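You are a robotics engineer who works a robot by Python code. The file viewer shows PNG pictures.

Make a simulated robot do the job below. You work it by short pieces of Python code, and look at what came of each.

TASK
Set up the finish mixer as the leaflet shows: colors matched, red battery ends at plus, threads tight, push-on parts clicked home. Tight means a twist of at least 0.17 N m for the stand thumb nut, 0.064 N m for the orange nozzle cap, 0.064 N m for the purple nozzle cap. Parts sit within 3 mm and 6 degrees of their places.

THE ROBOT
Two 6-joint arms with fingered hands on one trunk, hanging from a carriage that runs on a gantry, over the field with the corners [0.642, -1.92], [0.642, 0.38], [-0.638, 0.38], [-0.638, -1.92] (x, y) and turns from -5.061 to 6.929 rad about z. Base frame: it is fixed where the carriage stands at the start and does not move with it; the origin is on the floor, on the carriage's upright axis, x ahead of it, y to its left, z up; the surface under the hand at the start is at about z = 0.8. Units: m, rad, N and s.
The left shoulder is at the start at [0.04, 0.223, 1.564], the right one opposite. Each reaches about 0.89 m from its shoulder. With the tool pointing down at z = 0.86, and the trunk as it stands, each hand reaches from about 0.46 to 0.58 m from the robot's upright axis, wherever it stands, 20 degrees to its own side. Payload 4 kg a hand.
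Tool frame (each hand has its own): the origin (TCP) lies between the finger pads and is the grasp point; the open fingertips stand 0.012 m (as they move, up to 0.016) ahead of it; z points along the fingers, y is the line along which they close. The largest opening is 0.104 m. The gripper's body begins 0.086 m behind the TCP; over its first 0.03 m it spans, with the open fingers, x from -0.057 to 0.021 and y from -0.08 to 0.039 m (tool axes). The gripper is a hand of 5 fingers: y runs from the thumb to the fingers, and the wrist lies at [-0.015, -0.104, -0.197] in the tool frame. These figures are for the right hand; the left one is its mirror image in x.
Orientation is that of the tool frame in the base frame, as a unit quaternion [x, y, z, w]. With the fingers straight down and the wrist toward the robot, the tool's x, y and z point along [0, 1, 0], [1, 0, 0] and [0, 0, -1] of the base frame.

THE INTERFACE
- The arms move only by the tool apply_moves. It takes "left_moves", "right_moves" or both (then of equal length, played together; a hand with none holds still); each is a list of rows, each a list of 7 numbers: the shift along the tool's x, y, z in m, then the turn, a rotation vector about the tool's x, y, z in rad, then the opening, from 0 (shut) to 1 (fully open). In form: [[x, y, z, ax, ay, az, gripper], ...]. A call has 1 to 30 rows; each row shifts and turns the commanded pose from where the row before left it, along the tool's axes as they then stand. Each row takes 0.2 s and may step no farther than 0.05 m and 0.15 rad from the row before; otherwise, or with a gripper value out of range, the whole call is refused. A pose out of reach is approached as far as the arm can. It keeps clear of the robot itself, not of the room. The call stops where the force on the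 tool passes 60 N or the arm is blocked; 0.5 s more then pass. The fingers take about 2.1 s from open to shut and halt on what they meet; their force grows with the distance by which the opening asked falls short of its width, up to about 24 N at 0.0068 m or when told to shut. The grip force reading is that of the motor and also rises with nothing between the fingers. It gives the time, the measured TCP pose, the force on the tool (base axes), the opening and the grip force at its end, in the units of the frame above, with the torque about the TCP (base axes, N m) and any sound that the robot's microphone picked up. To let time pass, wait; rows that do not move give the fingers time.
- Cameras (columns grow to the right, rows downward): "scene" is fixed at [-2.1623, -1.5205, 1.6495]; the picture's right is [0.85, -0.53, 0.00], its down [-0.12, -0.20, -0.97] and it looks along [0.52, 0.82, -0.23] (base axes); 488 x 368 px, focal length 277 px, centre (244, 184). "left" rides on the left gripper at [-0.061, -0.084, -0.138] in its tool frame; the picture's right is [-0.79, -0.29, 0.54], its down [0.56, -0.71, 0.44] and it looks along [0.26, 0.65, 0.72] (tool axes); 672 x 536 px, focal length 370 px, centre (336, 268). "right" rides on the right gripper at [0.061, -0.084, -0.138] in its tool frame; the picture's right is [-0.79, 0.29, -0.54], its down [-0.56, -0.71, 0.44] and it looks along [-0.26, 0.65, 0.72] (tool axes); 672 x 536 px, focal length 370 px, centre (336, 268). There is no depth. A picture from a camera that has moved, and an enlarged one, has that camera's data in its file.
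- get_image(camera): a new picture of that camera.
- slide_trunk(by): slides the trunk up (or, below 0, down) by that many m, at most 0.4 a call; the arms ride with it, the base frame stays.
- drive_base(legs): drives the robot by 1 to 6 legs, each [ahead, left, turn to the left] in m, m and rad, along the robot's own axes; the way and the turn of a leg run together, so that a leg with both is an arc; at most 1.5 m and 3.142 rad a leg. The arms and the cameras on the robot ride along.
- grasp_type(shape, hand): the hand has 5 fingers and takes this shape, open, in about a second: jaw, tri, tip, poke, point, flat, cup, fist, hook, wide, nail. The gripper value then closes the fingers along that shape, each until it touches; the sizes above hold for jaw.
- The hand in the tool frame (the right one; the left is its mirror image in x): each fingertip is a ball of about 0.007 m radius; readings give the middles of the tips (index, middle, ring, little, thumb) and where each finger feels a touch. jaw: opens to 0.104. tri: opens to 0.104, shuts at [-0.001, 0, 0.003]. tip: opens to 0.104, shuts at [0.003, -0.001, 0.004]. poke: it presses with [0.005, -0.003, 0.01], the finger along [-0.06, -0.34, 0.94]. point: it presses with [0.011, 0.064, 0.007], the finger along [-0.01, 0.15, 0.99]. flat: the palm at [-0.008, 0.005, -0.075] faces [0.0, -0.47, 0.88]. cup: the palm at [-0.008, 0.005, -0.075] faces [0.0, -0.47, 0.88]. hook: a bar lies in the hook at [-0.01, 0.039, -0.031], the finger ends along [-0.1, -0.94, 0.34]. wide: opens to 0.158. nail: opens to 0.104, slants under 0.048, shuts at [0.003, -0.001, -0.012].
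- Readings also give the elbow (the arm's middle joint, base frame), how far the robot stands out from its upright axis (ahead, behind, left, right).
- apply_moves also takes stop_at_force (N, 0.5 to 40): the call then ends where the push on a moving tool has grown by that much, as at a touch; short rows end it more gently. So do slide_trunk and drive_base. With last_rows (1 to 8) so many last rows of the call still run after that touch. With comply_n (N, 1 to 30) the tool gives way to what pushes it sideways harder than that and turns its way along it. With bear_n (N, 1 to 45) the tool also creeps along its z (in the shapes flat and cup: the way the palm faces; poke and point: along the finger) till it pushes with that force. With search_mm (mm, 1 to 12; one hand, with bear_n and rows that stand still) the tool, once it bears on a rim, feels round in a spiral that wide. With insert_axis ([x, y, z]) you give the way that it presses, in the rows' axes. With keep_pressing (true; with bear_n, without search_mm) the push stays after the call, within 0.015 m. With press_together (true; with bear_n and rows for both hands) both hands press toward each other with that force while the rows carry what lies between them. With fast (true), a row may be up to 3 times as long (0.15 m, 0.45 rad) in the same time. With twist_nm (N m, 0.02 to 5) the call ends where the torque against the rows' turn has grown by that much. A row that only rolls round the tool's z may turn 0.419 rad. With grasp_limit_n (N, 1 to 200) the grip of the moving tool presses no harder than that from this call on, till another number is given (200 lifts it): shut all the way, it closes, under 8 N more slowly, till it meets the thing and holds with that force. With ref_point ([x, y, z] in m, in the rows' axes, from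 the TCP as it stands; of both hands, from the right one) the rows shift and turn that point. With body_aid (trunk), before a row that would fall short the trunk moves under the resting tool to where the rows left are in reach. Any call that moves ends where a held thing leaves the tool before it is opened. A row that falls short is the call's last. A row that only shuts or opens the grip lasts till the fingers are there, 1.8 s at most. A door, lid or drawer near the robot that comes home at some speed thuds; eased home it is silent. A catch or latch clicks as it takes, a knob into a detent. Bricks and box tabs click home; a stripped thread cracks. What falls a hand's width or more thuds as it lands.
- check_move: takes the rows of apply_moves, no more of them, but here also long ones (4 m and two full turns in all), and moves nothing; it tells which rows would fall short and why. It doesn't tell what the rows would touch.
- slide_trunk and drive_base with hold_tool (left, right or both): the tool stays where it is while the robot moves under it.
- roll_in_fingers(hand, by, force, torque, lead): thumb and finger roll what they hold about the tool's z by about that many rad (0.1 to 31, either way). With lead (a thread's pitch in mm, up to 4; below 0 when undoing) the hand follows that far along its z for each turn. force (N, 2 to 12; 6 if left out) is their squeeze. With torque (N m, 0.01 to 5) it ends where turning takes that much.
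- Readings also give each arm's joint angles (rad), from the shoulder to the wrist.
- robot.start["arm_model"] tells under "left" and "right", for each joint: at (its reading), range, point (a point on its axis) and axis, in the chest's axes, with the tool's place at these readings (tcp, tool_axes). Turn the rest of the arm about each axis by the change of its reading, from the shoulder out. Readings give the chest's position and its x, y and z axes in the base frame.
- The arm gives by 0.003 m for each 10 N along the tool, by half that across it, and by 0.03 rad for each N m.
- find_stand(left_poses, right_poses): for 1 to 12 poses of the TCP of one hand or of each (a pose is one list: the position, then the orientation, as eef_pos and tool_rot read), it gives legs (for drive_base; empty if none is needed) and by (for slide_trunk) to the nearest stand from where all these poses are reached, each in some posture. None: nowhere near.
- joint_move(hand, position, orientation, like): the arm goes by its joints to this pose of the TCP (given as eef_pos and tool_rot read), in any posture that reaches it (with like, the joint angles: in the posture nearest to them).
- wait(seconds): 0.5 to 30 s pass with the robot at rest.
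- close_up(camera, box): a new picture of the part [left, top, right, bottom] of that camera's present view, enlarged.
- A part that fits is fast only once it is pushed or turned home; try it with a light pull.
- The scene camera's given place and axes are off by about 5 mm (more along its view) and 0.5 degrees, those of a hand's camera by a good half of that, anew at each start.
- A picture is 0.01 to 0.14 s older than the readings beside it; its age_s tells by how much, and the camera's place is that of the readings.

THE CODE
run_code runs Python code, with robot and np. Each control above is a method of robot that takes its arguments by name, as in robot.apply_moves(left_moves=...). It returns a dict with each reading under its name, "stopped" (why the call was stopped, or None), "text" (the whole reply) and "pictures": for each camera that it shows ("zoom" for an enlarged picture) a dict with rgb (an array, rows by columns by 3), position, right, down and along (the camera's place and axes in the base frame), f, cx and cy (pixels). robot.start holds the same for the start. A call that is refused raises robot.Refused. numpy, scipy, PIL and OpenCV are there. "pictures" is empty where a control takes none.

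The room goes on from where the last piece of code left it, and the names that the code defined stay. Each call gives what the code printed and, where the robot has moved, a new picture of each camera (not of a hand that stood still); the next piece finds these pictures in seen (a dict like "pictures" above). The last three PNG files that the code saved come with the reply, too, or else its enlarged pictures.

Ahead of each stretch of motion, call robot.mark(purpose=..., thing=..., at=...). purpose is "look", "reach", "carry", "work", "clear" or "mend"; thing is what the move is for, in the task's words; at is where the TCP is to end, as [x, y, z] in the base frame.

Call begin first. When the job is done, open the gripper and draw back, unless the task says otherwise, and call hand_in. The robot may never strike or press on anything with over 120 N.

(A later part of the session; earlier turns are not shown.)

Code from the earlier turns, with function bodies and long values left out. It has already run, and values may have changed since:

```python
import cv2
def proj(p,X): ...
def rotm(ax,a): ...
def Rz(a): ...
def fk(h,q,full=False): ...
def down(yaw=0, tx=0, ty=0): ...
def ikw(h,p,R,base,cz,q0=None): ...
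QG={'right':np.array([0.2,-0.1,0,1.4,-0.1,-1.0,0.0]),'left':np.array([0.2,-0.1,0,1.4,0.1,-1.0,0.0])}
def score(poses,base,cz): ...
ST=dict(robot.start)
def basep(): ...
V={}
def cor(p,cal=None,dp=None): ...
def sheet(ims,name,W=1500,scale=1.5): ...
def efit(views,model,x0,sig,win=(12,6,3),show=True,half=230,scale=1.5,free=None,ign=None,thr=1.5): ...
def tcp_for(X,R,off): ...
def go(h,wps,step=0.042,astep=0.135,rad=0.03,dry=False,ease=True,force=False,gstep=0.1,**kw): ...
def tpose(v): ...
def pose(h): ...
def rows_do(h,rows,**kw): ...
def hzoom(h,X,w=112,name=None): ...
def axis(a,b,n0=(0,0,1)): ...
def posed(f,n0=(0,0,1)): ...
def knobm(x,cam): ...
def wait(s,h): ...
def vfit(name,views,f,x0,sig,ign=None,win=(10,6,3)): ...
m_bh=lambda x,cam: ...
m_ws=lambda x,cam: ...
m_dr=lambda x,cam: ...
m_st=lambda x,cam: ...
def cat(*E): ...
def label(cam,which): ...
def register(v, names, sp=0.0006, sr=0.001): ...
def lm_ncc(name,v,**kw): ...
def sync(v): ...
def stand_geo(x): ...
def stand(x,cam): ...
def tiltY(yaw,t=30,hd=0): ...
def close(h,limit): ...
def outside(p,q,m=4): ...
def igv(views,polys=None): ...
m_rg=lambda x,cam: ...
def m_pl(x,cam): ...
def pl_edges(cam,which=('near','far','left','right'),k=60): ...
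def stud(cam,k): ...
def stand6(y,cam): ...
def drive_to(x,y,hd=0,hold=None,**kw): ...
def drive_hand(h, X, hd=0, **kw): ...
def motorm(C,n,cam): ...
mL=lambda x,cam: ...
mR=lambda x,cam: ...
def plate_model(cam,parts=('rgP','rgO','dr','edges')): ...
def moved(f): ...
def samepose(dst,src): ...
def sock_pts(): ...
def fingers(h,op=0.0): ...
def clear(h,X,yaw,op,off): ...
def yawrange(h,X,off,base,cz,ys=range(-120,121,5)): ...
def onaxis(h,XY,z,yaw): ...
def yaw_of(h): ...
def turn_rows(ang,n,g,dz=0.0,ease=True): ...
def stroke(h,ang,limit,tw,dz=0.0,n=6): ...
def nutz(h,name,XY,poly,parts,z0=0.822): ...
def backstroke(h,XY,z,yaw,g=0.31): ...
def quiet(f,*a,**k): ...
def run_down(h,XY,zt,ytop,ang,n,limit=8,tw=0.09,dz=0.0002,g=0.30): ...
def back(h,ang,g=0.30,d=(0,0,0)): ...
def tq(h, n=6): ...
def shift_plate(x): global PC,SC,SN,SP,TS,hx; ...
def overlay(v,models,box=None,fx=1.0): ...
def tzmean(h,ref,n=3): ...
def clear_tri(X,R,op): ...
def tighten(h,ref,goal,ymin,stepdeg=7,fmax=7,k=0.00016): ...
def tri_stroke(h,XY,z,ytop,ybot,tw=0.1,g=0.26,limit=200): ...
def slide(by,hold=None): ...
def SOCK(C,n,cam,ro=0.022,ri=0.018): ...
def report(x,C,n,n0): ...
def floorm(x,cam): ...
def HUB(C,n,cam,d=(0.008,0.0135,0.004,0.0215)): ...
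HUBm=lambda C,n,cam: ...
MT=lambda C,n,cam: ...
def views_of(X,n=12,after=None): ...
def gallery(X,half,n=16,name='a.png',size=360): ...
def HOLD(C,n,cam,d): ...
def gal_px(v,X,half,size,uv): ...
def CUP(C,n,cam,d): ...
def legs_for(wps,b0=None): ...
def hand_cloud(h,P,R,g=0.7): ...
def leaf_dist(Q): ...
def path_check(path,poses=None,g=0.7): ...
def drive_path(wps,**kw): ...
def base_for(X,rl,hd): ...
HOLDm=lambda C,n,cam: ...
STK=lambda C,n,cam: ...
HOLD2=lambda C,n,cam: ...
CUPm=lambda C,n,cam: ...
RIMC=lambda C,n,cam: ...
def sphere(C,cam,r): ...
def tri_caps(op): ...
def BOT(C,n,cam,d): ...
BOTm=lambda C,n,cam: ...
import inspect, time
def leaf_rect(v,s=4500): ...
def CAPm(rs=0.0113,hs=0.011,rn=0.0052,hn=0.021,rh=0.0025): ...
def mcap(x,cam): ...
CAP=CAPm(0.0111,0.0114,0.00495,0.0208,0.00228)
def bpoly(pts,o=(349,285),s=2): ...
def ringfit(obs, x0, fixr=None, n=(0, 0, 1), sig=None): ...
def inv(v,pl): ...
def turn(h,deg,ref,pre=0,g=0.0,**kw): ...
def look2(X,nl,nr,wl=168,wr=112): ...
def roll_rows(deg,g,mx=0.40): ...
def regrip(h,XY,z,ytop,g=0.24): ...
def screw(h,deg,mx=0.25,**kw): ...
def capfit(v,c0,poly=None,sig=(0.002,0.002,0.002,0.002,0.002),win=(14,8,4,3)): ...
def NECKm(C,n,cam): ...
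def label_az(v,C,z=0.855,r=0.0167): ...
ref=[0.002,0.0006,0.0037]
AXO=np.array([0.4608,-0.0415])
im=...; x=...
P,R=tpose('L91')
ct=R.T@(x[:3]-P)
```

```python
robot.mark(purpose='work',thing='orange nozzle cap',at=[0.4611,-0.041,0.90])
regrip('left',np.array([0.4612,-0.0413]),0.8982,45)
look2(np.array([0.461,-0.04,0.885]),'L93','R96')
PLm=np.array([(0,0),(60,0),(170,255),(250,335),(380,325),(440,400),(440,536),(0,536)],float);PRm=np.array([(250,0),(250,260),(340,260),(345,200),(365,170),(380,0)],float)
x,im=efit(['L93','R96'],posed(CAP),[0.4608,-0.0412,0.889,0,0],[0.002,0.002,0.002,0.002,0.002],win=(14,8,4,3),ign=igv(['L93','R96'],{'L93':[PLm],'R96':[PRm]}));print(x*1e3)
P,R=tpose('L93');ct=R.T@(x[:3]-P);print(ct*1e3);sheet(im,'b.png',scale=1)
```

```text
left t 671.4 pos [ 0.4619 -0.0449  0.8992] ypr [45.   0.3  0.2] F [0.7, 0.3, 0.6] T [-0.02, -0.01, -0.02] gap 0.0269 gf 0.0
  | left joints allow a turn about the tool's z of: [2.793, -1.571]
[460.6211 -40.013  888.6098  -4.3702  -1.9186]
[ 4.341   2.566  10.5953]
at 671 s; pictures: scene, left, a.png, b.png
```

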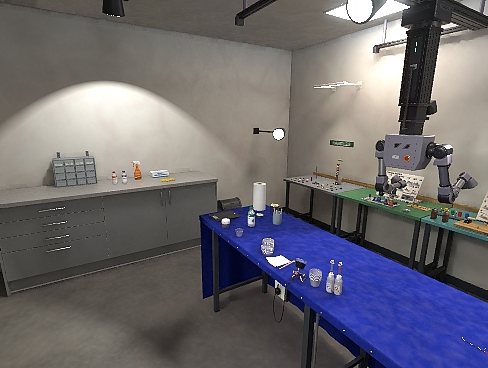

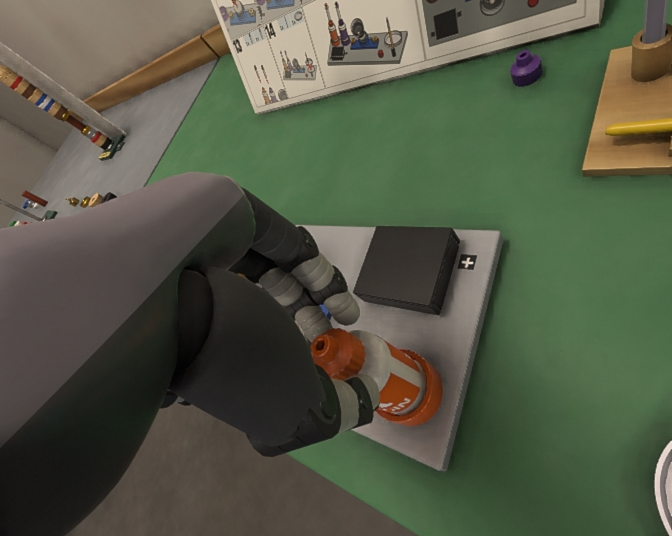

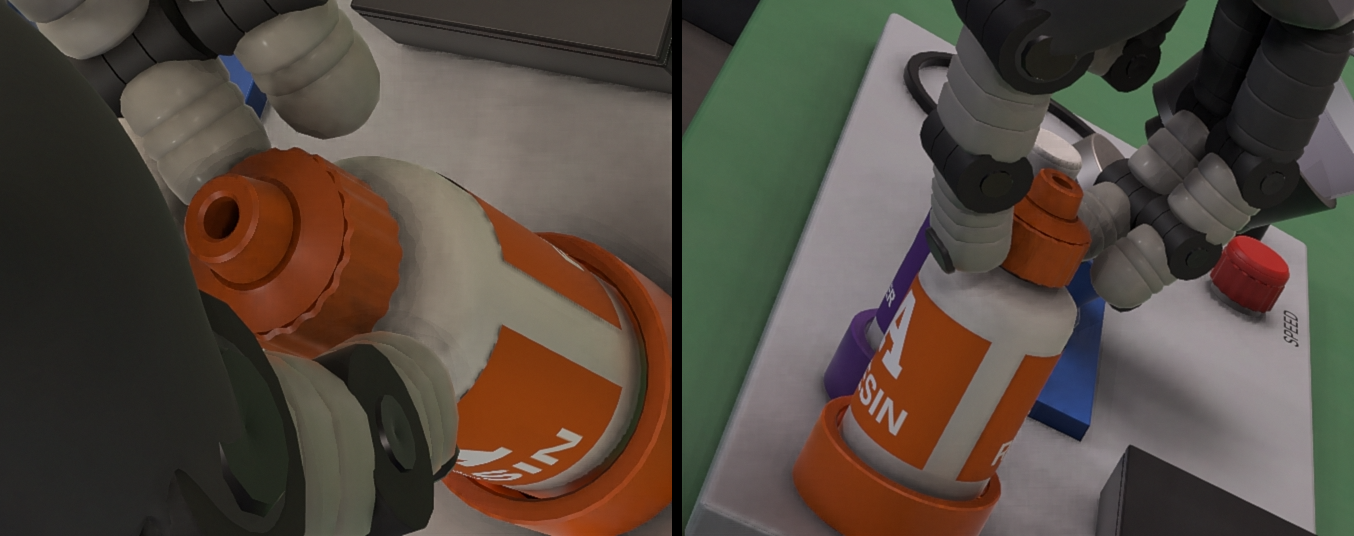

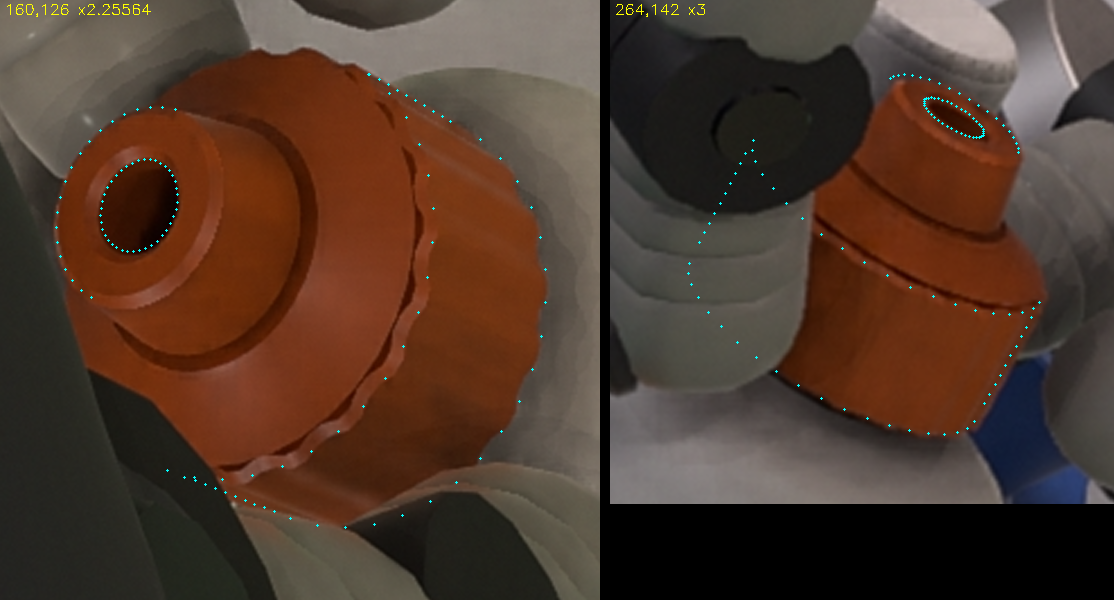

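```python
rows_do('left',[[0.002,0.0017,-0.0005,0,0,0,0.18]]+[[0,0,0,0,0,0,0.0]]*2,grasp_limit_n=200)
ST['left_touch']=None
r=rows_do('left',roll_rows(148,0.0,0.13),ref_point=ref,bear_n=10,twist_nm=0.06)
print(ST['left_fingertips'])
look2(np.array([0.461,-0.04,0.88]),'L94','R97');print(label_az('R96',(0.461,-0.0412),0.868),label_az('R97',(0.461,-0.0412),0.868))
```

```text
left t 672.7 pos [ 0.4619 -0.0424  0.8994] ypr [44.9  0.2  0.3] F [0.6, -0.9, 0.2] T [0.02, 0.04, -0.03] gap 0.0141 gf 23.9
  | left_mean force: [0.23, -0.22, 0.25]
  | left_touch: [[-0.0042, 0.0084, 0.0039], [0.0075, 0.0089, 0.0031], -, -, [-0.0013, -0.0099, 0.0016]]
  | right_mean force: [-0.35, -0.07, 0.27]
  | left joints allow a turn about the tool's z of: [2.793, -1.571]
left t 677.9 pos [ 0.4607 -0.0409  0.8975] ypr [-102.7   -0.6    0.2] F [0.1, -0.8, 1.8] T [-0.13, -0.03, 0.03] gap 0.0115 gf 24.0
  STOPPED: stopped in row 20 (left hand): the torque grew by the amount asked; the commanded pose is now the measured one
  | left_touch: [[-0.0042, 0.0086, 0.0043], [0.0069, 0.0092, 0.0071], -, -, [0.0005, -0.0103, 0.0027]]
  | left joints allow a turn about the tool's z of: [0.175, -4.189]
  | stopped in row 20 (left hand): the torque grew by the amount asked; the commanded pose is now the measured one
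[[-0.007, 0.0121, 0.0042], [0.0101, 0.012, 0.0046], [0.0271, -0.0036, -0.0657], [0.0432, -0.0067, -0.0708], [0.0008, -0.0148, 0.0019]]
[-154.8  -85.8  -59. ] [-164.8 -149.5  -88.5  -60.5]
at 678 s; pictures: scene, left, a.png
```

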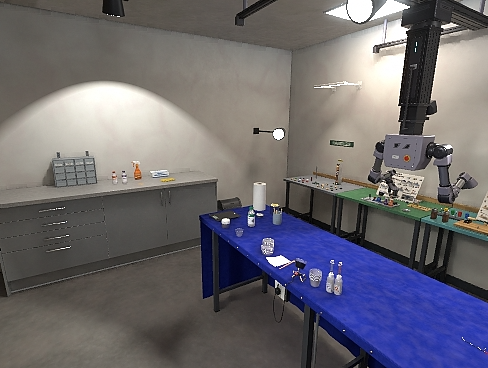

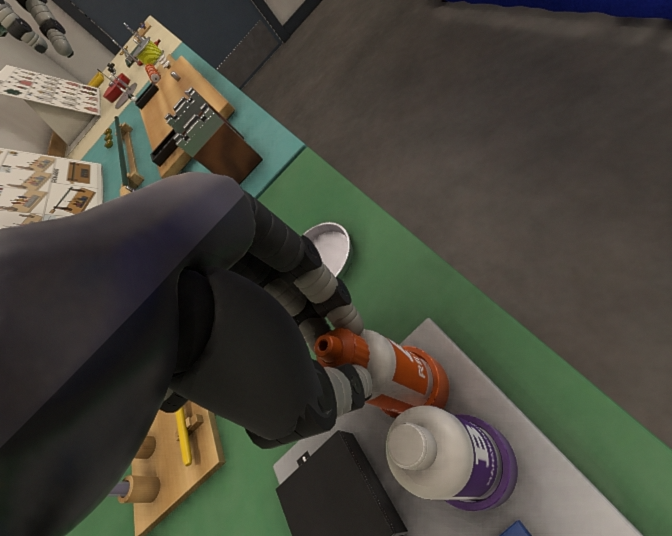

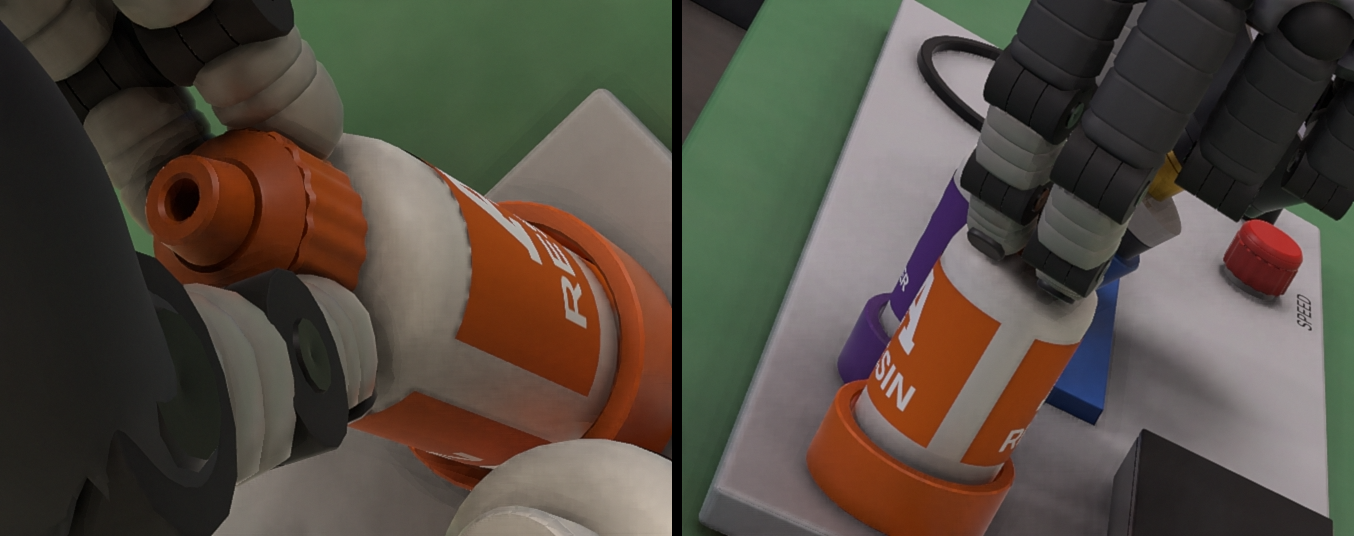

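```python
def regrip2(h,XY,z,ytop,tilt=-4,g=0.24):
    y0=yaw_of(h);p,R=pose(h);X=p+R@np.array(ref)
    ST[h+'_touch']=None
    quiet(rows_do,h,[[0,0,0,0,0,0,g]])
    R1=down(ytop,tilt)
    return go(h,[(tcp_for([XY[0],XY[1],z],R1,ref),R1,g)],astep=0.147)
robot.mark(purpose='work',thing='orange nozzle cap',at=[0.4611,-0.041,0.90])
regrip2('left',np.array([0.4610,-0.0408]),0.8972,0)
look2(np.array([0.461,-0.04,0.885]),'L95','R98')
x,im=efit(['L95','R98'],posed(CAP),[0.4608,-0.0412,0.888,0,0],[0.002,0.002,0.002,0.002,0.002],win=(14,8,4,3),ign=igv(['L95','R98'],{'L95':[PLm]}));print(x*1e3)
P,R=tpose('L95');ct=R.T@(x[:3]+[0,0,0.009]-P);print(ct*1e3);sheet(im,'b.png',scale=1);print(label_az('R98',(0.461,-0.0412),0.868))
```

```text
left t 682.6 pos [ 0.4598 -0.0427  0.9008] ypr [-0.1 -3.9  0.1] F [0.0, -0.7, -0.4] T [0.01, 0.0, -0.02] gap 0.0242 gf 0.1
  | left joints allow a turn about the tool's z of: [2.094, -2.443]
[461.0449 -40.8943 888.9585   0.2894  -2.1611]
[1.8012 1.0933 2.9333]
[-164.   -94.5  -67.5]
at 683 s; pictures: scene, left, a.png, b.png
```

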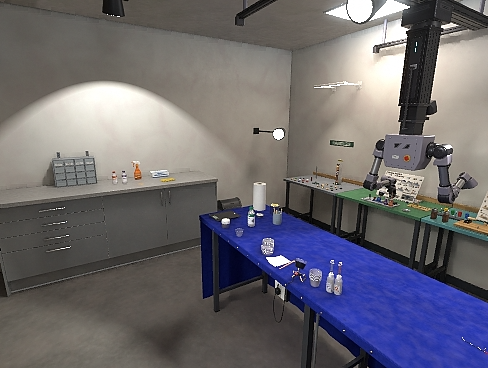

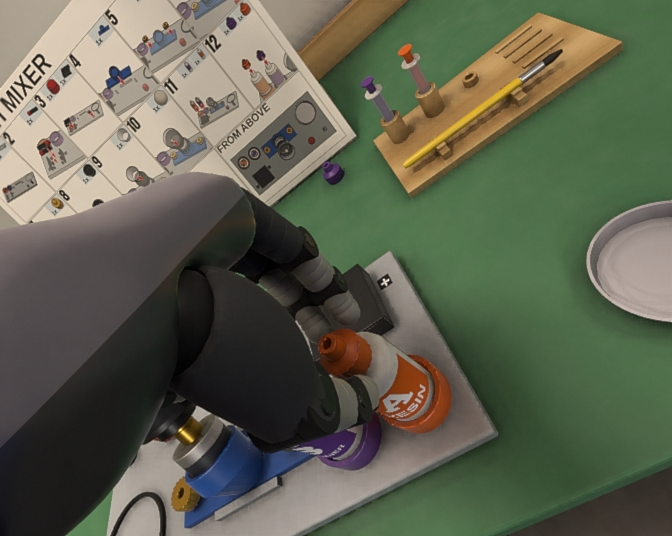

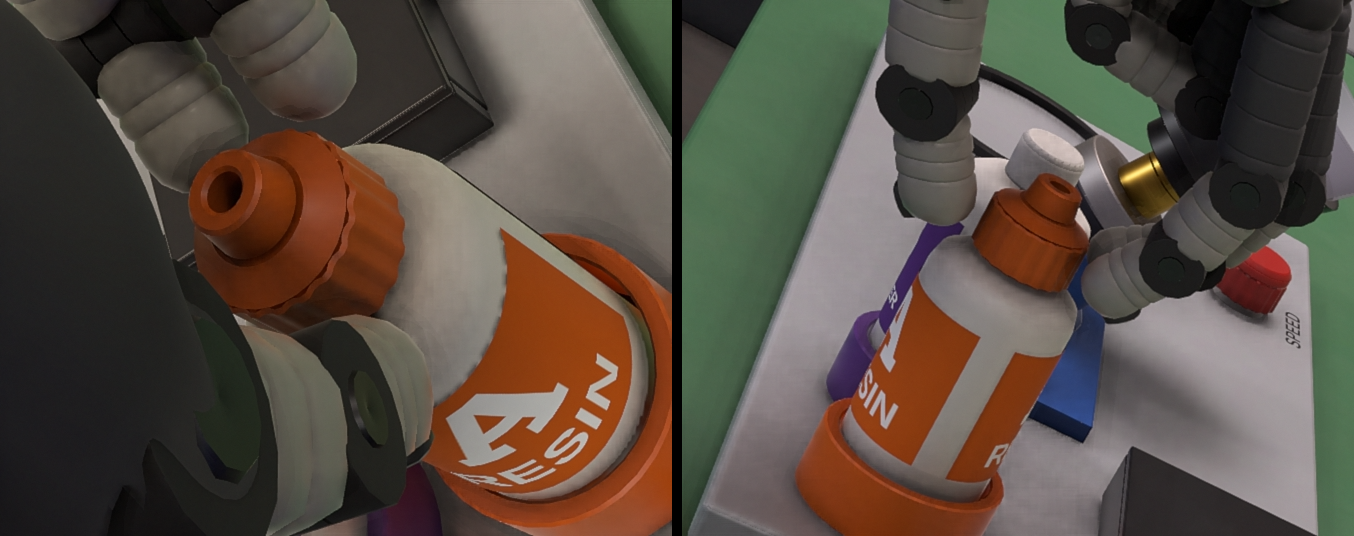

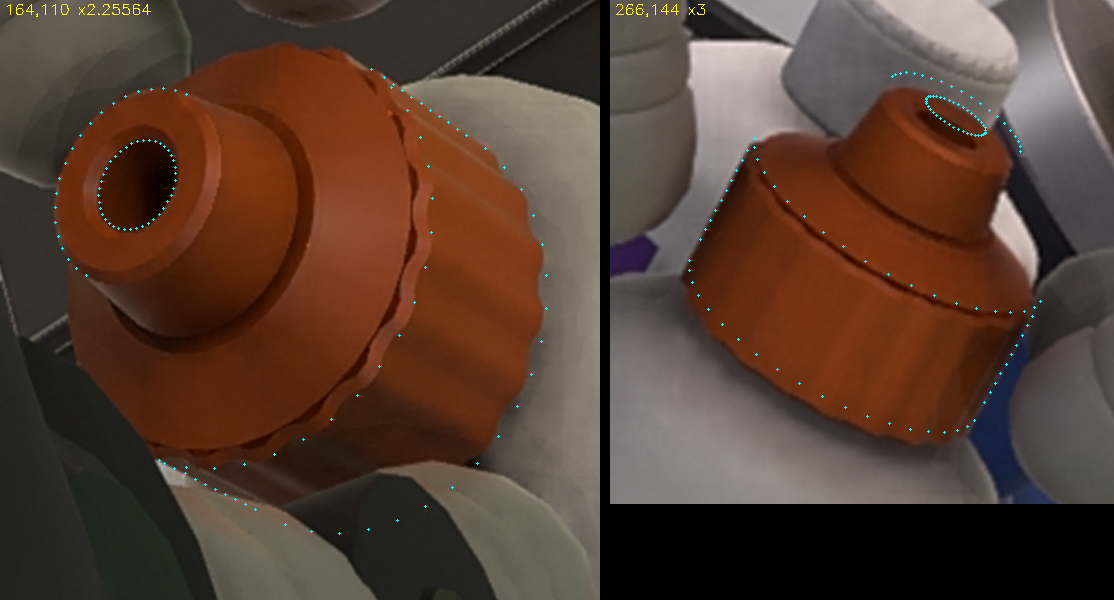

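```python
def tz(h):
    R=pose(h)[1];F=np.array(ST[h+'_ft_force']);return (np.array(ST[h+'_wrist_torque'])-np.cross(R@np.array(ref),F))[2]
def cap_tighten(h,C,bear,goal,nmax,step=8,lab=True):
    log=[]
    for i in range(nmax):
        R=pose(h)[1];st=step if (not log or log[-1]<goal*0.6) else step*0.6
        rv=R.T@np.array([0,0,-np.radians(st)/2]);ST[h+'_touch']=None
        r=quiet(rows_do,h,[[0,0,0,*map(float,rv),0.0]]*2,ref_point=ref,bear_n=bear)
        log.append(tz(h));az=None
        if lab: hzoom('right',np.array([C[0],C[1],0.88]),112,'Rt');az=label_az('Rt',C,0.868)
        print('yaw %.1f z %.4f Tz %.3f'%(yaw_of(h),pose(h)[0][2],log[-1]),'T',ST[h+'_wrist_torque'],'F',ST[h+'_ft_force'],'touchz',[t and t[2] for t in (ST[h+'_touch'] or [])],az,r['stopped'] or '',[l for l in r['text'].split('\n') if 'heard' in l])
        if r['stopped'] or log[-1]>=goal or np.linalg.norm(ST[h+'_ft_force'][:2])>6: break
    return log
rows_do('left',[[0,0.0003,0,0,0,0,0.18]]+[[0,0,0,0,0,0,0.0]]*2,grasp_limit_n=200)
log=cap_tighten('left',(0.461,-0.0412),12,0.10,5)
```

```text
left t 684.1 pos [ 0.4598 -0.0423  0.9006] ypr [-0.1 -3.9  0.2] F [0.7, 0.0, 0.3] T [0.02, 0.05, -0.01] gap 0.0164 gf 23.4
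  | left_mean force: [-0.32, 0.14, -0.19]
  | left_touch: [[-0.005, 0.012, 0.0031], [0.0067, 0.0114, 0.0029], -, -, [-0.0006, -0.0073, 0.0027]]
  | right_mean force: [-0.12, 0.37, 0.07]
  | left joints allow a turn about the tool's z of: [2.094, -2.443]
yaw -8.0 z 0.8981 Tz 0.045 T [-0.04, 0.04, 0.05] F [-2.5, -0.1, 10.6] touchz [0.0036, 0.0033, None, None, 0.0025] [-160.2 -147.   -88.   -59.5]  []
yaw -15.6 z 0.8979 Tz 0.043 T [0.05, 0.04, 0.05] F [-3.7, 0.5, 11.4] touchz [0.0026, 0.0034, None, None, 0.0019] [-160.  -147.8  -88.8  -60.3]  []
yaw -23.5 z 0.8977 Tz 0.063 T [-0.02, -0.01, 0.07] F [-3.6, 0.9, 11.0] touchz [0.003, 0.004, None, None, 0.002] [-159.8 -149.5  -92.   -63.8]  []
yaw -28.5 z 0.8979 Tz 0.086 T [-0.04, -0.01, 0.09] F [-2.8, 0.2, 11.2] touchz [0.0034, 0.0037, None, None, 0.0025] [-163.2 -155.2  -97.8  -70.2]  []
yaw -33.5 z 0.8977 Tz 0.096 T [0.01, -0.01, 0.1] F [-2.8, 0.2, 11.7] touchz [0.0032, 0.003, None, None, 0.0025] [-160.2 -154.5 -101.   -73.5]  []
at 689 s; pictures: scene, left, 2689_zoom.png, 2692_zoom.png, 2695_zoom.png
```

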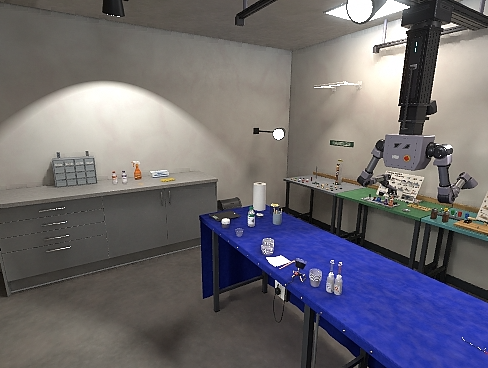

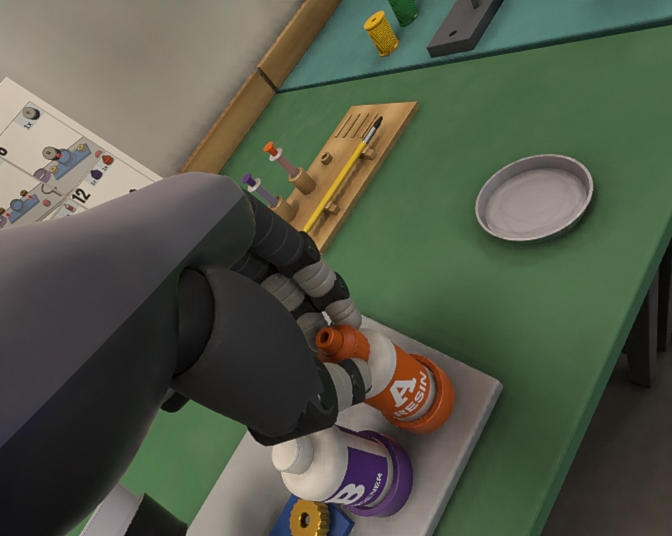

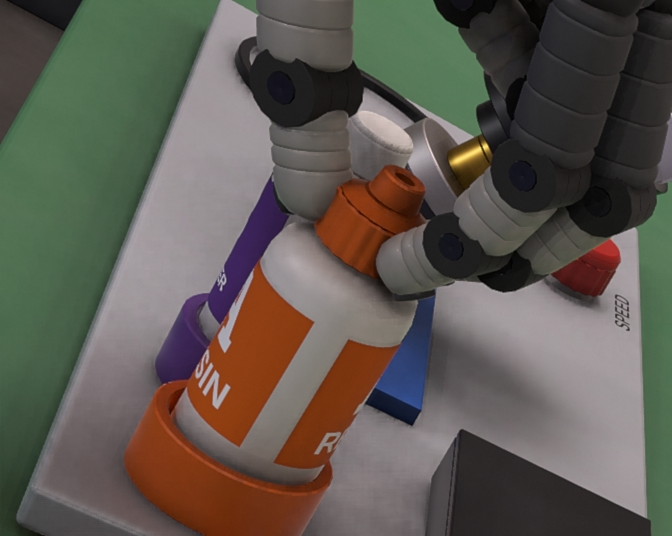

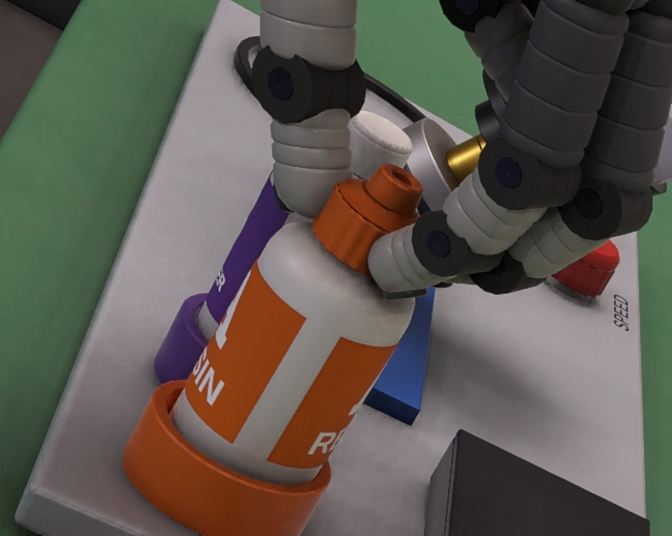

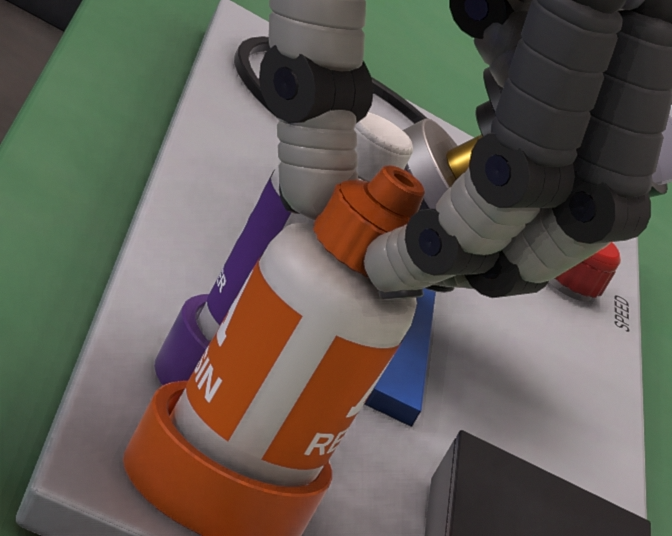

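```python
R=pose('left')[1];sh=R.T@np.array([-0.0007,0,0])
ST['left_touch']=None
r=rows_do('left',[[*map(float,sh),0,0,0,0.0],[0]*7,[0]*7],bear_n=17)
log=cap_tighten('left',(0.461,-0.0412),17,0.115,3,step=6)
tzmean('left',ref,4)
```

```text
left t 689.5 pos [ 0.4606 -0.0404  0.8974] ypr [-33.4  -4.4   0.5] F [-3.5, 0.1, 16.4] T [-0.01, 0.01, 0.12] gap 0.0164 gf 23.6
  | left_mean force: [-3.68, 0.16, 15.48]
  | left_touch: [[-0.0046, 0.0109, 0.0027], [0.007, 0.011, 0.0034], -, -, [0.0012, -0.0076, 0.0028]]
  | right_mean force: [-0.08, -0.21, -0.37]
  | left joints allow a turn about the tool's z of: [1.571, -2.967]
yaw -39.4 z 0.8970 Tz 0.005 T [0.0, 0.0, 0.01] F [-3.3, 1.0, 15.8] touchz [0.0027, 0.004, None, None, 0.0014] [-166.  -160.5 -105.5  -78.5]  []
yaw -45.2 z 0.8971 Tz 0.105 T [-0.01, 0.0, 0.11] F [-2.9, 1.4, 15.6] touchz [0.0035, 0.0052, None, None, 0.002] [-165.  -108.2  -81. ]  []
yaw -49.1 z 0.8963 Tz 0.035 T [-0.03, -0.04, 0.04] F [-3.7, 1.4, 16.2] touchz [0.002, 0.004, None, None, 0.0025] [-167.  -162.2 -109.8  -82.8]  []
[0.085 0.084 0.075 0.035] 0.06982556917849228 [-2.38  1.64 15.73] [[-0.0056, 0.0111, 0.0027], [0.0061, 0.0102, 0.0042], None, None, [-0.0011, -0.0077, 0.0015]]
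at 694 s; pictures: scene, left, 2701_zoom.png, 2704_zoom.png, 2707_zoom.png
```

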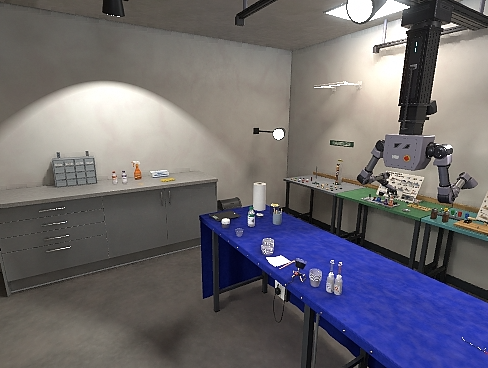

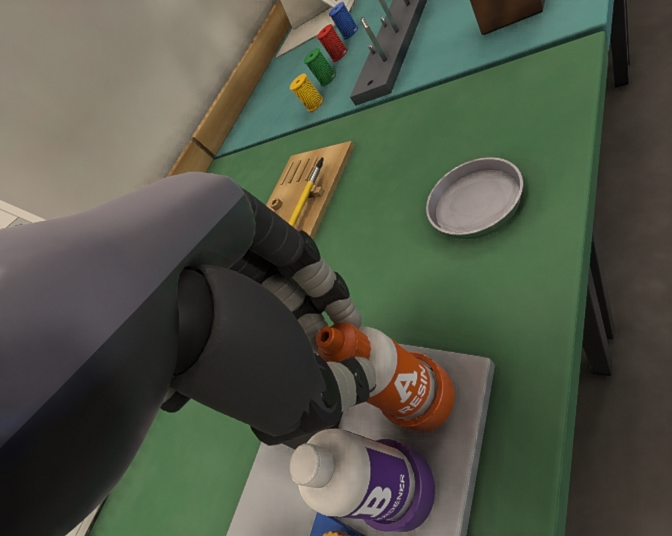

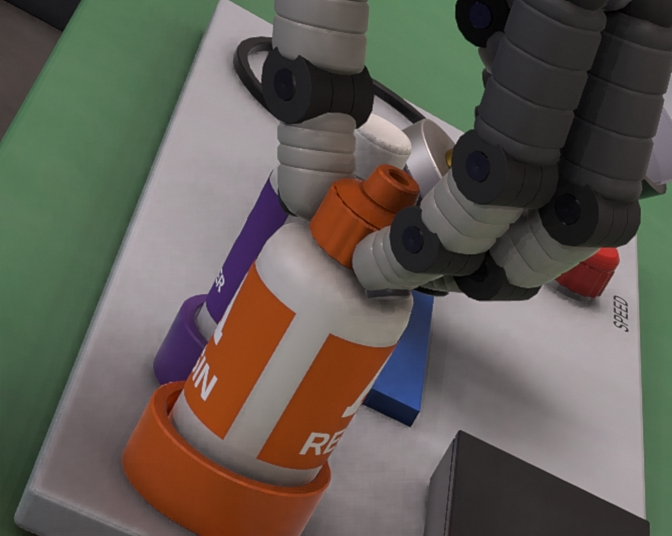

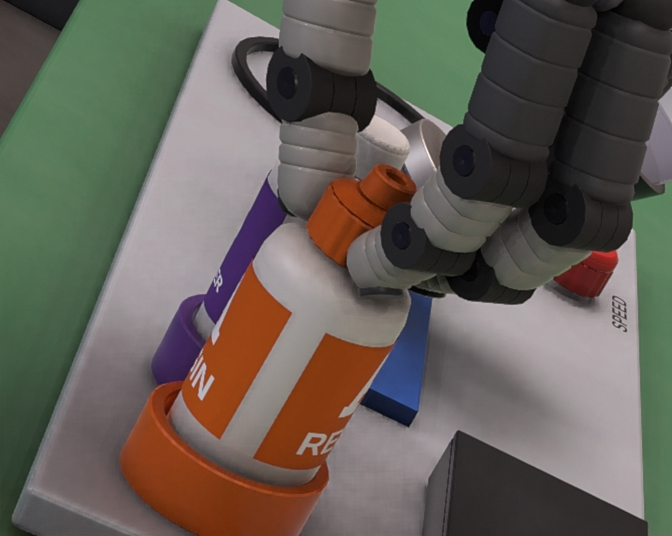

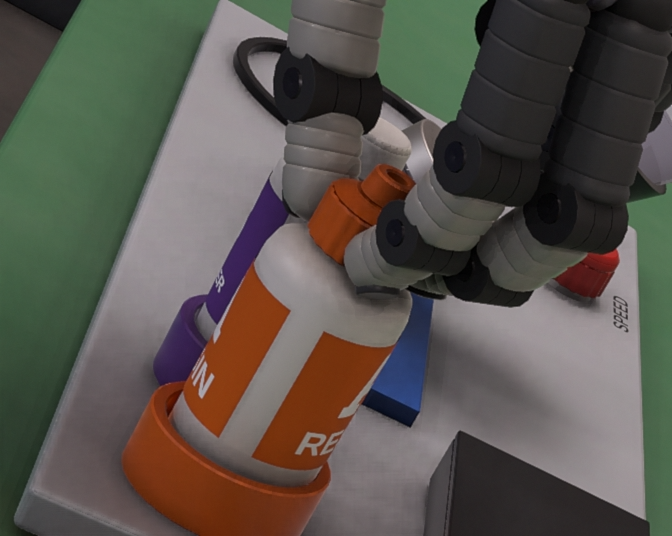

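```python
from scipy.spatial.distance import cdist
def chain(pts,rr,n=6):
    pts=np.array(pts,float);P=[];r=[]
    for i in range(len(pts)-1):
        for t in np.linspace(0,1,n): P.append(pts[i]*(1-t)+pts[i+1]*t);r.append(rr[i]*(1-t)+rr[i+1]*t)
    return np.array(P),np.array(r)
def hand_model(h,shp,op):
    # right-hand coordinates; op = tip-centre offset from shut (each side)
    C=[chain([(0.0065,0.0075+op,0.004),(0.008,0.019+op*0.8,-0.009),(0.0095,0.028+op*0.5,-0.0335),(0.011,0.022,-0.08)],[0.0075,0.009,0.0095,0.012]),
       chain([(0,-0.0095-op,0.003),(0,-0.021-op*0.8,-0.0157),(0,-0.034-op*0.5,-0.05),(0,-0.05,-0.10)],[0.009,0.0105,0.014,0.022])]
    if shp=='tri': C.append(chain([(-0.010,0.0075+op,0.004),(-0.010,0.025+op*0.8,-0.002),(-0.0105,0.037+op*0.5,-0.028),(-0.011,0.026,-0.08)],[0.0075,0.0095,0.0095,0.012]))
    else: C.append(chain([(-0.0097,-0.004,-0.05),(-0.010,0.002,-0.033),(-0.010,0.028,-0.034),(-0.011,0.026,-0.08)],[0.0075,0.0095,0.0095,0.012]))
    C.append(chain([(-0.026,-0.007,-0.058),(-0.028,0.0,-0.042),(-0.030,0.024,-0.042),(-0.031,0.022,-0.085)],[0.0075,0.0095,0.0095,0.012]))
    C.append(chain([(-0.042,-0.010,-0.065),(-0.045,-0.003,-0.054),(-0.048,0.016,-0.055),(-0.048,0.012,-0.09)],[0.007,0.009,0.009,0.011]))
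    for x in(0.001,-0.018,-0.037): C.append(chain([(x,0.015,-0.092),(x,-0.05,-0.13)],[0.02,0.024]))
    C.append(chain([(-0.015,-0.05,-0.13),(-0.015,-0.104,-0.197)],[0.038,0.045]))
    C.append(chain([(0.061,-0.084,-0.138),(0.066,-0.097,-0.152)],[0.028,0.028],2))
    P=np.vstack([c[0] for c in C]);r=np.concatenate([c[1] for c in C])
    return P*([1,1,1] if h=='right' else [-1,1,1]),r
def body_model(h,p,R,shp,op,base,cz,q0=None):
    q,e,mar,sv=ikw(h,p,R,base,cz,QG[h] if q0 is None else q0);_,_,pts,_=fk(h,q,True);pts=pts@Rz(base[2]).T+[base[0],base[1],cz]
    A,ra=chain([pts[1],pts[2],pts[4]],[0.055,0.055,0.042],10);P,r=hand_model(h,shp,op)
    return np.vstack([P@R.T+p,A]),np.r_[r,ra],(-e if e>1e-3 else min(mar/2,sv)),q
def gapAB(A,ra,B,rb): return (cdist(A,B)-ra[:,None]-rb[None]).min()
def d_cyl(P,c,r,z0,z1):
    dr=np.hypot(P[:,0]-c[0],P[:,1]-c[1])-r;dz=np.maximum(z0-P[:,2],P[:,2]-z1)
    return np.where((dr>0)&(dz>0),np.hypot(dr,dz),np.maximum(dr,dz))
def d_box(P,lo,hi):
    d=np.maximum(np.array(lo)-P,P-np.array(hi));return np.linalg.norm(np.maximum(d,0),axis=1)+np.minimum(d.max(1),0)
BO=np.array([0.461,-0.0412]);BP=np.array([0.4605,0.009])
def world_gaps(P,r,skip=(),top=0.909):
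    D={'table':d_box(P,(0.39,-1.2,0.7),(1.0,0.6,0.8)),'plate':d_box(P,(0.428,-0.075,0.8),(0.572,0.277,0.8138)),'ringO':d_cyl(P,BO,0.021,0.8,0.831),'ringP':d_cyl(P,BP,0.021,0.8,0.831),
       'botO':d_cyl(P,BO,0.0167,0.8,0.883),'botP':d_cyl(P,BP,0.0167,0.8,0.883),'capO':np.minimum(d_cyl(P,BO,0.0112,0.8,0.901),d_cyl(P,BO,0.006,0.8,top)),'capP':np.minimum(d_cyl(P,BP,0.0112,0.8,0.901),d_cyl(P,BP,0.006,0.8,top)),
       'box':d_box(P,(0.51,-0.045,0.8),(0.565,0.013,0.833)),'socket':d_cyl(P,(0.47,0.101),0.026,0.8,0.885),'cup':d_box(P,(0.48,0.07,0.86),(0.555,0.132,0.937)),'dish':d_cyl(P,(0.46,-0.195),0.036,0.8,0.815),
       'teal':d_box(P,(0.39,-1.2,0.8),(1.0,-0.39,0.905)),'syr':d_box(P,(0.69,-0.19,0.8),(0.712,-0.125,0.878))}
    return {k:float((v-r).min()) for k,v in D.items() if k not in skip}
def side(hd,pit,roll=0):
    z=np.array([np.cos(np.radians(hd))*np.cos(np.radians(pit)),np.sin(np.radians(hd))*np.cos(np.radians(pit)),-np.sin(np.radians(pit))])
    y=np.array([np.sin(np.radians(hd)),-np.cos(np.radians(hd)),0]);x=np.cross(y,z)
    return np.stack([x,y,z],1)@rotm([0,0,1],np.radians(roll))
b,cz=basep();print(b,cz)
LM_={y:body_model('left',tcp_for([*BO,0.897],down(y,-4),ref),down(y,-4),'tri',0.008,b,cz) for y in range(-100,50,10)}
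res=[]
for hd in range(40,141,10):
  for pit in (15,20,25,30,35,40,45):
    for zz in (0.852,0.860):
      R=side(hd,pit);p=tcp_for([*BO,zz],R,(0.0032,-0.001,0.0037))
      A,ra,s,q=body_model('right',p,R,'tip',0.019,b,cz,np.array(ST['right_joint angles']))
      w=world_gaps(A,ra,skip=('botO',));w['botO']=world_gaps(A[12:18],ra[12:18])['botO'];k=min(w,key=w.get)
      g={y:gapAB(A,ra,m[0],m[1]) for y,m in LM_.items()};ok=[y for y in g if g[y]>0.01]
      res.append((hd,pit,zz,round(s,3),k,round(w[k],4),ok,q.round(2)))
for r_ in res:
    if r_[3]>0.02 and r_[5]>0.003 and len(r_[6])>=3: print(r_)
print(sum(r_[3]>0.02 for r_ in res),len(res))
```

```text
(np.float64(0.0405), np.float64(-0.3496), np.float64(-0.004099977026565043)) 1.427
0 154
at 694 s; pictures: none, as the robot has not moved
```

```python
print([(r_[0],r_[1],r_[3],r_[4],r_[5],r_[6],r_[7]) for r_ in res if r_[2]==0.852 and r_[1] in(25,) and r_[0] in (60,90,120)])
import itertools
t0=time.time();out=[]
poses=[(hd,pit) for hd in (60,75,90,105) for pit in (20,30,40)]
for bx,by,dz in itertools.product((-0.06,0.0,0.04,0.10),(-0.30,-0.22,-0.14,-0.06,0.02),(0,-0.08)):
    B=(bx,by,0.0);c=cz+dz
    sl={y:score([('left',tcp_for([*BO,0.897],down(y,-4),ref),down(y,-4))],B,c)[0] for y in(-70,-45,-20)}
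    if min(sl.values())<0.02: continue
    best=[]
    for hd,pit in poses:
        R=side(hd,pit);p=tcp_for([*BO,0.852],R,(0.0032,-0.001,0.0037))
        q,e,mar,sv=ikw('right',p,R,B,c,np.array(ST['right_joint angles']))
        s=-e if e>1e-3 else min(mar/2,sv)
        if s>0.02: best.append((hd,pit,round(s,3)))
    print(bx,by,dz,round(min(sl.values()),3),best)
print(time.time()-t0)
```

```text
[(60, 25, np.float64(-0.172), 'capO', 0.0074, [-100, -90, -80, -70, -60, -50, -40, -30, -20, -10, 0, 10, 20, 30, 40], array([ 0.18, -0.4 ,  0.  ,  0.33,  2.86, -0.59, -2.4 ])), (90, 25, np.float64(-0.16), 'capO', 0.0074, [-100, -90, -80, -70, -60, -50, -40, -30, -20, -10, 0, 10, 20, 30, 40], array([ 0.21, -0.4 ,  0.  ,  0.71,  1.25, -0.38, -0.78])), (120, 25, np.float64(-0.126), 'capO', 0.0074, [-100, -90, -80, -70, -60, -50, -40, -30, -20, -10, 0, 10, 20, 30, 40], array([ 0.54, -0.4 ,  0.  ,  0.4 ,  0.99, -0.7 , -0.56]))]
-0.06 -0.3 0 0.11 []
-0.06 -0.3 -0.08 0.127 []
-0.06 -0.22 0 0.045 []
0.0 -0.3 0 0.125 []
0.0 -0.3 -0.08 0.109 []
0.04 -0.3 0 0.117 []
0.04 -0.3 -0.08 0.096 []
0.1 -0.3 0 0.105 []
0.1 -0.3 -0.08 0.078 []
10.155787467956543
at 694 s; pictures: none, as the robot has not moved
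```

```python
t0=time.time()
def sc(h,p,R,B,c):
    best=-9
    for q0 in (np.array(ST[h+'_joint angles']),QG[h]):
        q,e,mar,sv=ikw(h,p,R,B,c,q0);s=-e if e>1e-3 else min(mar/2,sv)
        best=max(best,s)
        if s>0.02: break
    return best
for dz in (0.1,0.0,-0.1,-0.2):
  for xr in (0.35,0.45,0.55):
    row=[]
    for y in (-120,-90,-60,-30):
        m=None
        for yr in np.arange(0.24,-0.11,-0.02):
            if sc('left',tcp_for([xr,yr,0.897],down(y,-4),ref),down(y,-4),(0,0,0),cz+dz)>0.015: m=yr
            elif m is not None: break
        row.append(None if m is None else round(m,2))
    row2=[]
    for hd,pit in ((60,20),(90,20),(120,20),(90,40)):
        m=None
        for yr in np.arange(-0.14,0.25,0.02):
            R=side(hd,pit)
            if sc('right',tcp_for([xr,yr,0.852],R,(0.0032,-0.001,0.0037)),R,(0,0,0),cz+dz)>0.015: m=yr
            elif m is not None: break
        row2.append(None if m is None else round(m,2))
    print(dz,xr,'left min y',row,'right max y',row2)
print(time.time()-t0)
```

```text
0.1 0.35 left min y [np.float64(0.1), np.float64(0.1), np.float64(0.12), np.float64(0.16)] right max y [np.float64(0.06), np.float64(0.06), None, np.float64(0.0)]
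0.1 0.45 left min y [np.float64(0.02), np.float64(0.08), np.float64(0.1), np.float64(0.14)] right max y [None, None, None, np.float64(0.02)]
0.1 0.55 left min y [None, None, np.float64(0.04), np.float64(0.12)] right max y [None, None, None, None]
0.0 0.35 left min y [None, np.float64(0.12), np.float64(0.14), np.float64(0.18)] right max y [np.float64(-0.04), np.float64(0.02), np.float64(0.06), np.float64(-0.04)]
0.0 0.45 left min y [np.float64(0.08), np.float64(0.1), np.float64(0.12), np.float64(0.16)] right max y [np.float64(-0.04), np.float64(0.04), None, np.float64(-0.04)]
0.0 0.55 left min y [None, np.float64(0.0), np.float64(0.1), np.float64(0.16)] right max y [np.float64(-0.02), np.float64(0.02), None, np.float64(-0.02)]
-0.1 0.35 left min y [None, np.float64(0.16), np.float64(0.14), np.float64(0.2)] right max y [np.float64(-0.1), np.float64(-0.02), np.float64(0.04), np.float64(-0.08)]
-0.1 0.45 left min y [None, np.float64(0.1), np.float64(0.14), np.float64(0.18)] right max y [np.float64(-0.1), np.float64(0.0), np.float64(0.06), np.float64(-0.06)]
-0.1 0.55 left min y [np.float64(-0.04), np.float64(0.04), np.float64(0.1), np.float64(0.16)] right max y [np.float64(-0.08), np.float64(0.02), None, np.float64(-0.04)]
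-0.2 0.35 left min y [None, np.float64(0.2), None, None] right max y [np.float64(-0.14), np.float64(-0.04), np.float64(0.02), np.float64(-0.1)]
-0.2 0.45 left min y [None, np.float64(0.24), np.float64(0.16), np.float64(0.2)] right max y [np.float64(-0.12), np.float64(-0.02), np.float64(0.02), np.float64(-0.08)]
-0.2 0.55 left min y [None, None, np.float64(0.1), np.float64(0.18)] right max y [np.float64(-0.12), np.float64(0.0), np.float64(0.1), np.float64(-0.06)]
42.074203968048096
at 694 s; pictures: none, as the robot has not moved
```

```python
b,cz=basep()
Ry=lambda a:rotm([0,1,0],np.radians(a))
for y in (45,0,-45,-80,-100):
    R=Ry(8.5)@down(y,-4);print(y,np.round(score([('left',tcp_for([BO[0]+0.0105,BO[1],0.8985],R,ref),R)],b,cz),3))
robot.mark(purpose='work',thing='orange nozzle cap',at=[0.4611,-0.041,0.90])
regrip2('left',np.array([0.4610,-0.0408]),0.8968,40)
look2(np.array([0.461,-0.04,0.885]),'L96','R99')
x,im=efit(['L96','R99'],posed(CAP),[0.4608,-0.0412,0.888,0,0],[0.002,0.002,0.002,0.002,0.002],win=(14,8,4,3),ign=igv(['L96','R99'],{'L96':[PLm],'R99':[PRm]}));print(x*1e3)
P,R=tpose('L96');ct=R.T@(x[:3]+[0,0,0.008]-P);print(ct*1e3);sheet(im,'b.png',scale=1);print(label_az('R99',(0.461,-0.0412),0.868))
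```

```text
45 [0.066]
0 [0.129]
-45 [0.125]
-80 [0.109]
-100 [0.048]
left t 699.3 pos [ 0.4592 -0.0438  0.8924] ypr [39.8 -3.8  0.1] F [-0.8, 0.4, 0.6] T [-0.01, -0.01, -0.01] gap 0.0263 gf 0.2
  | left_touch: [[-0.0064, 0.0138, 0.0095], [0.0054, 0.0156, 0.0119], -, -, [-0.0004, -0.0148, 0.0084]]
  | left joints allow a turn about the tool's z of: [2.793, -1.745]
[460.7381 -39.5675 886.2786  -4.3246   1.2214]
[ 2.2666  4.0196 -1.6231]
[-156.  -135.5  -65.5  -39.2  -15.8]
at 699 s; pictures: scene, left, a.png, b.png
```

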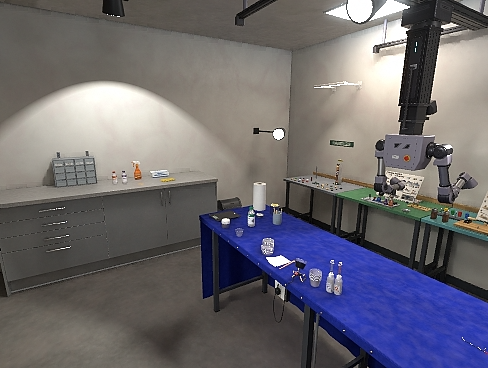

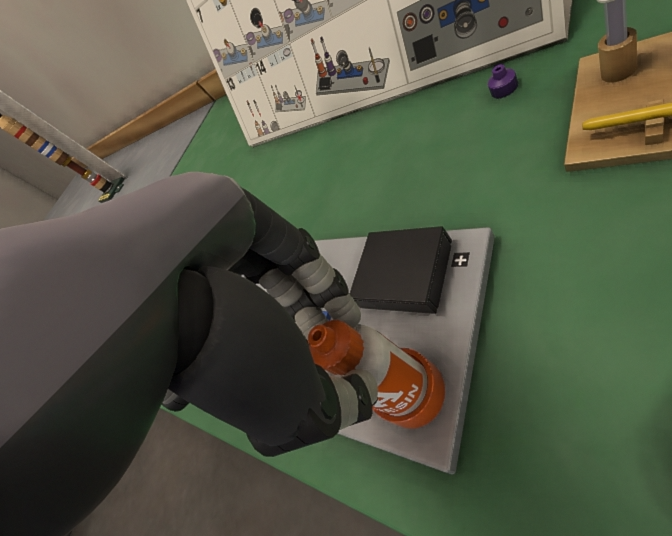

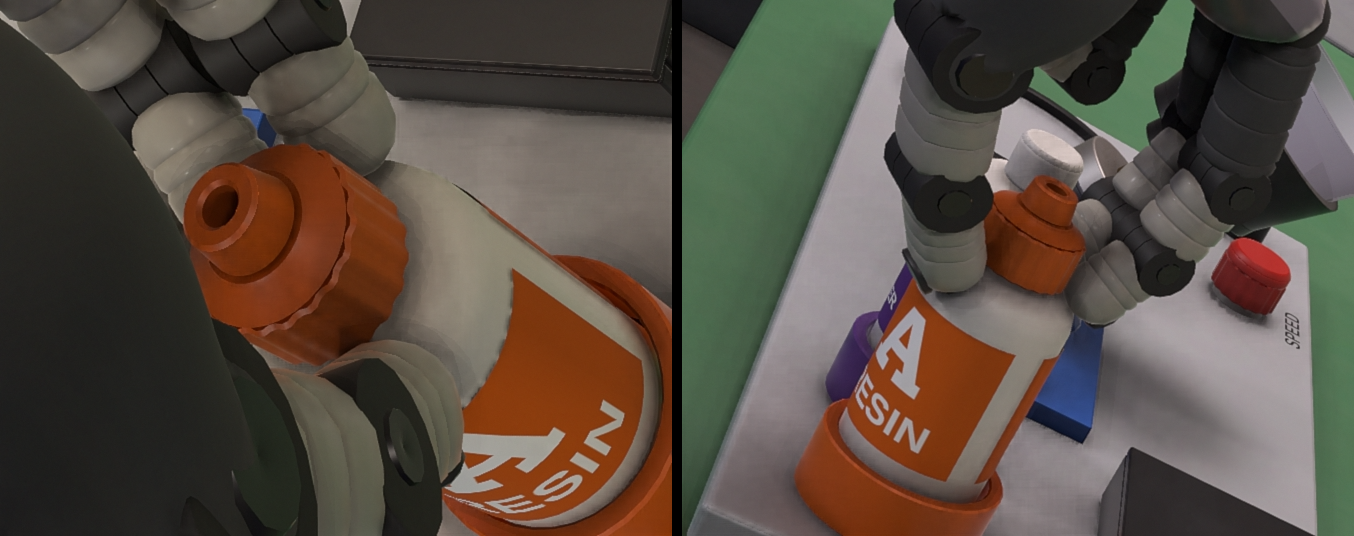

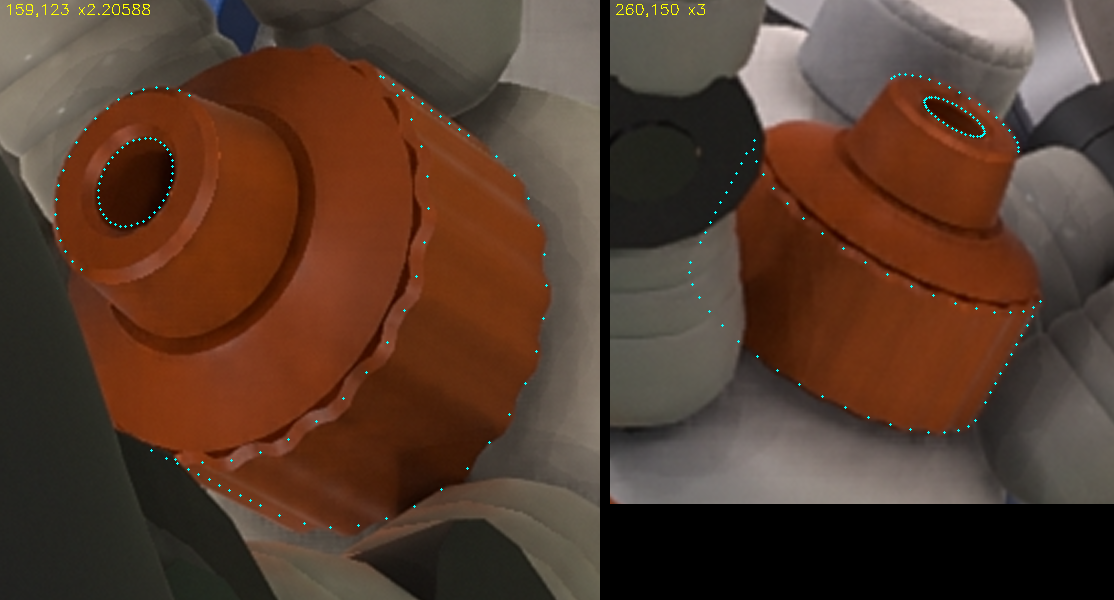

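```python
robot.mark(purpose='mend',thing='orange nozzle cap',at=[0.4611,-0.042,0.90])
ST['left_touch']=None
rows_do('left',[[0,0.0005,-0.004,0,0,0,0.24],[-0.0003,0.002,-0.0028,0,0,0,0.22]])
look2(np.array([0.461,-0.04,0.885]),'L97','R100')
x,im=efit(['L97','R100'],posed(CAP),[0.4608,-0.0405,0.8877,0,0],[0.002,0.002,0.002,0.002,0.002],win=(14,8,4,3),ign=igv(['L97','R100'],{'L97':[PLm],'R100':[np.array([(250,0),(250,260),(320,260),(330,200),(335,170),(350,0)],float)]}));print(x*1e3)
P,R=tpose('L97');ct=R.T@(x[:3]+[0,0,0.008]-P);print(ct*1e3);sheet(im,'b.png',scale=1)
```

```text
left t 700.2 pos [ 0.4607 -0.0433  0.8989] ypr [39.7 -3.8  0.1] F [0.4, -0.3, -0.6] T [-0.01, -0.02, -0.01] gap 0.0237 gf 0.0
  | left joints allow a turn about the tool's z of: [2.793, -1.745]
[462.0252 -39.1927 886.4548  -3.0358   1.1892]
[2.3168 3.3914 4.669 ]
at 700 s; pictures: scene, left, a.png, b.png
```

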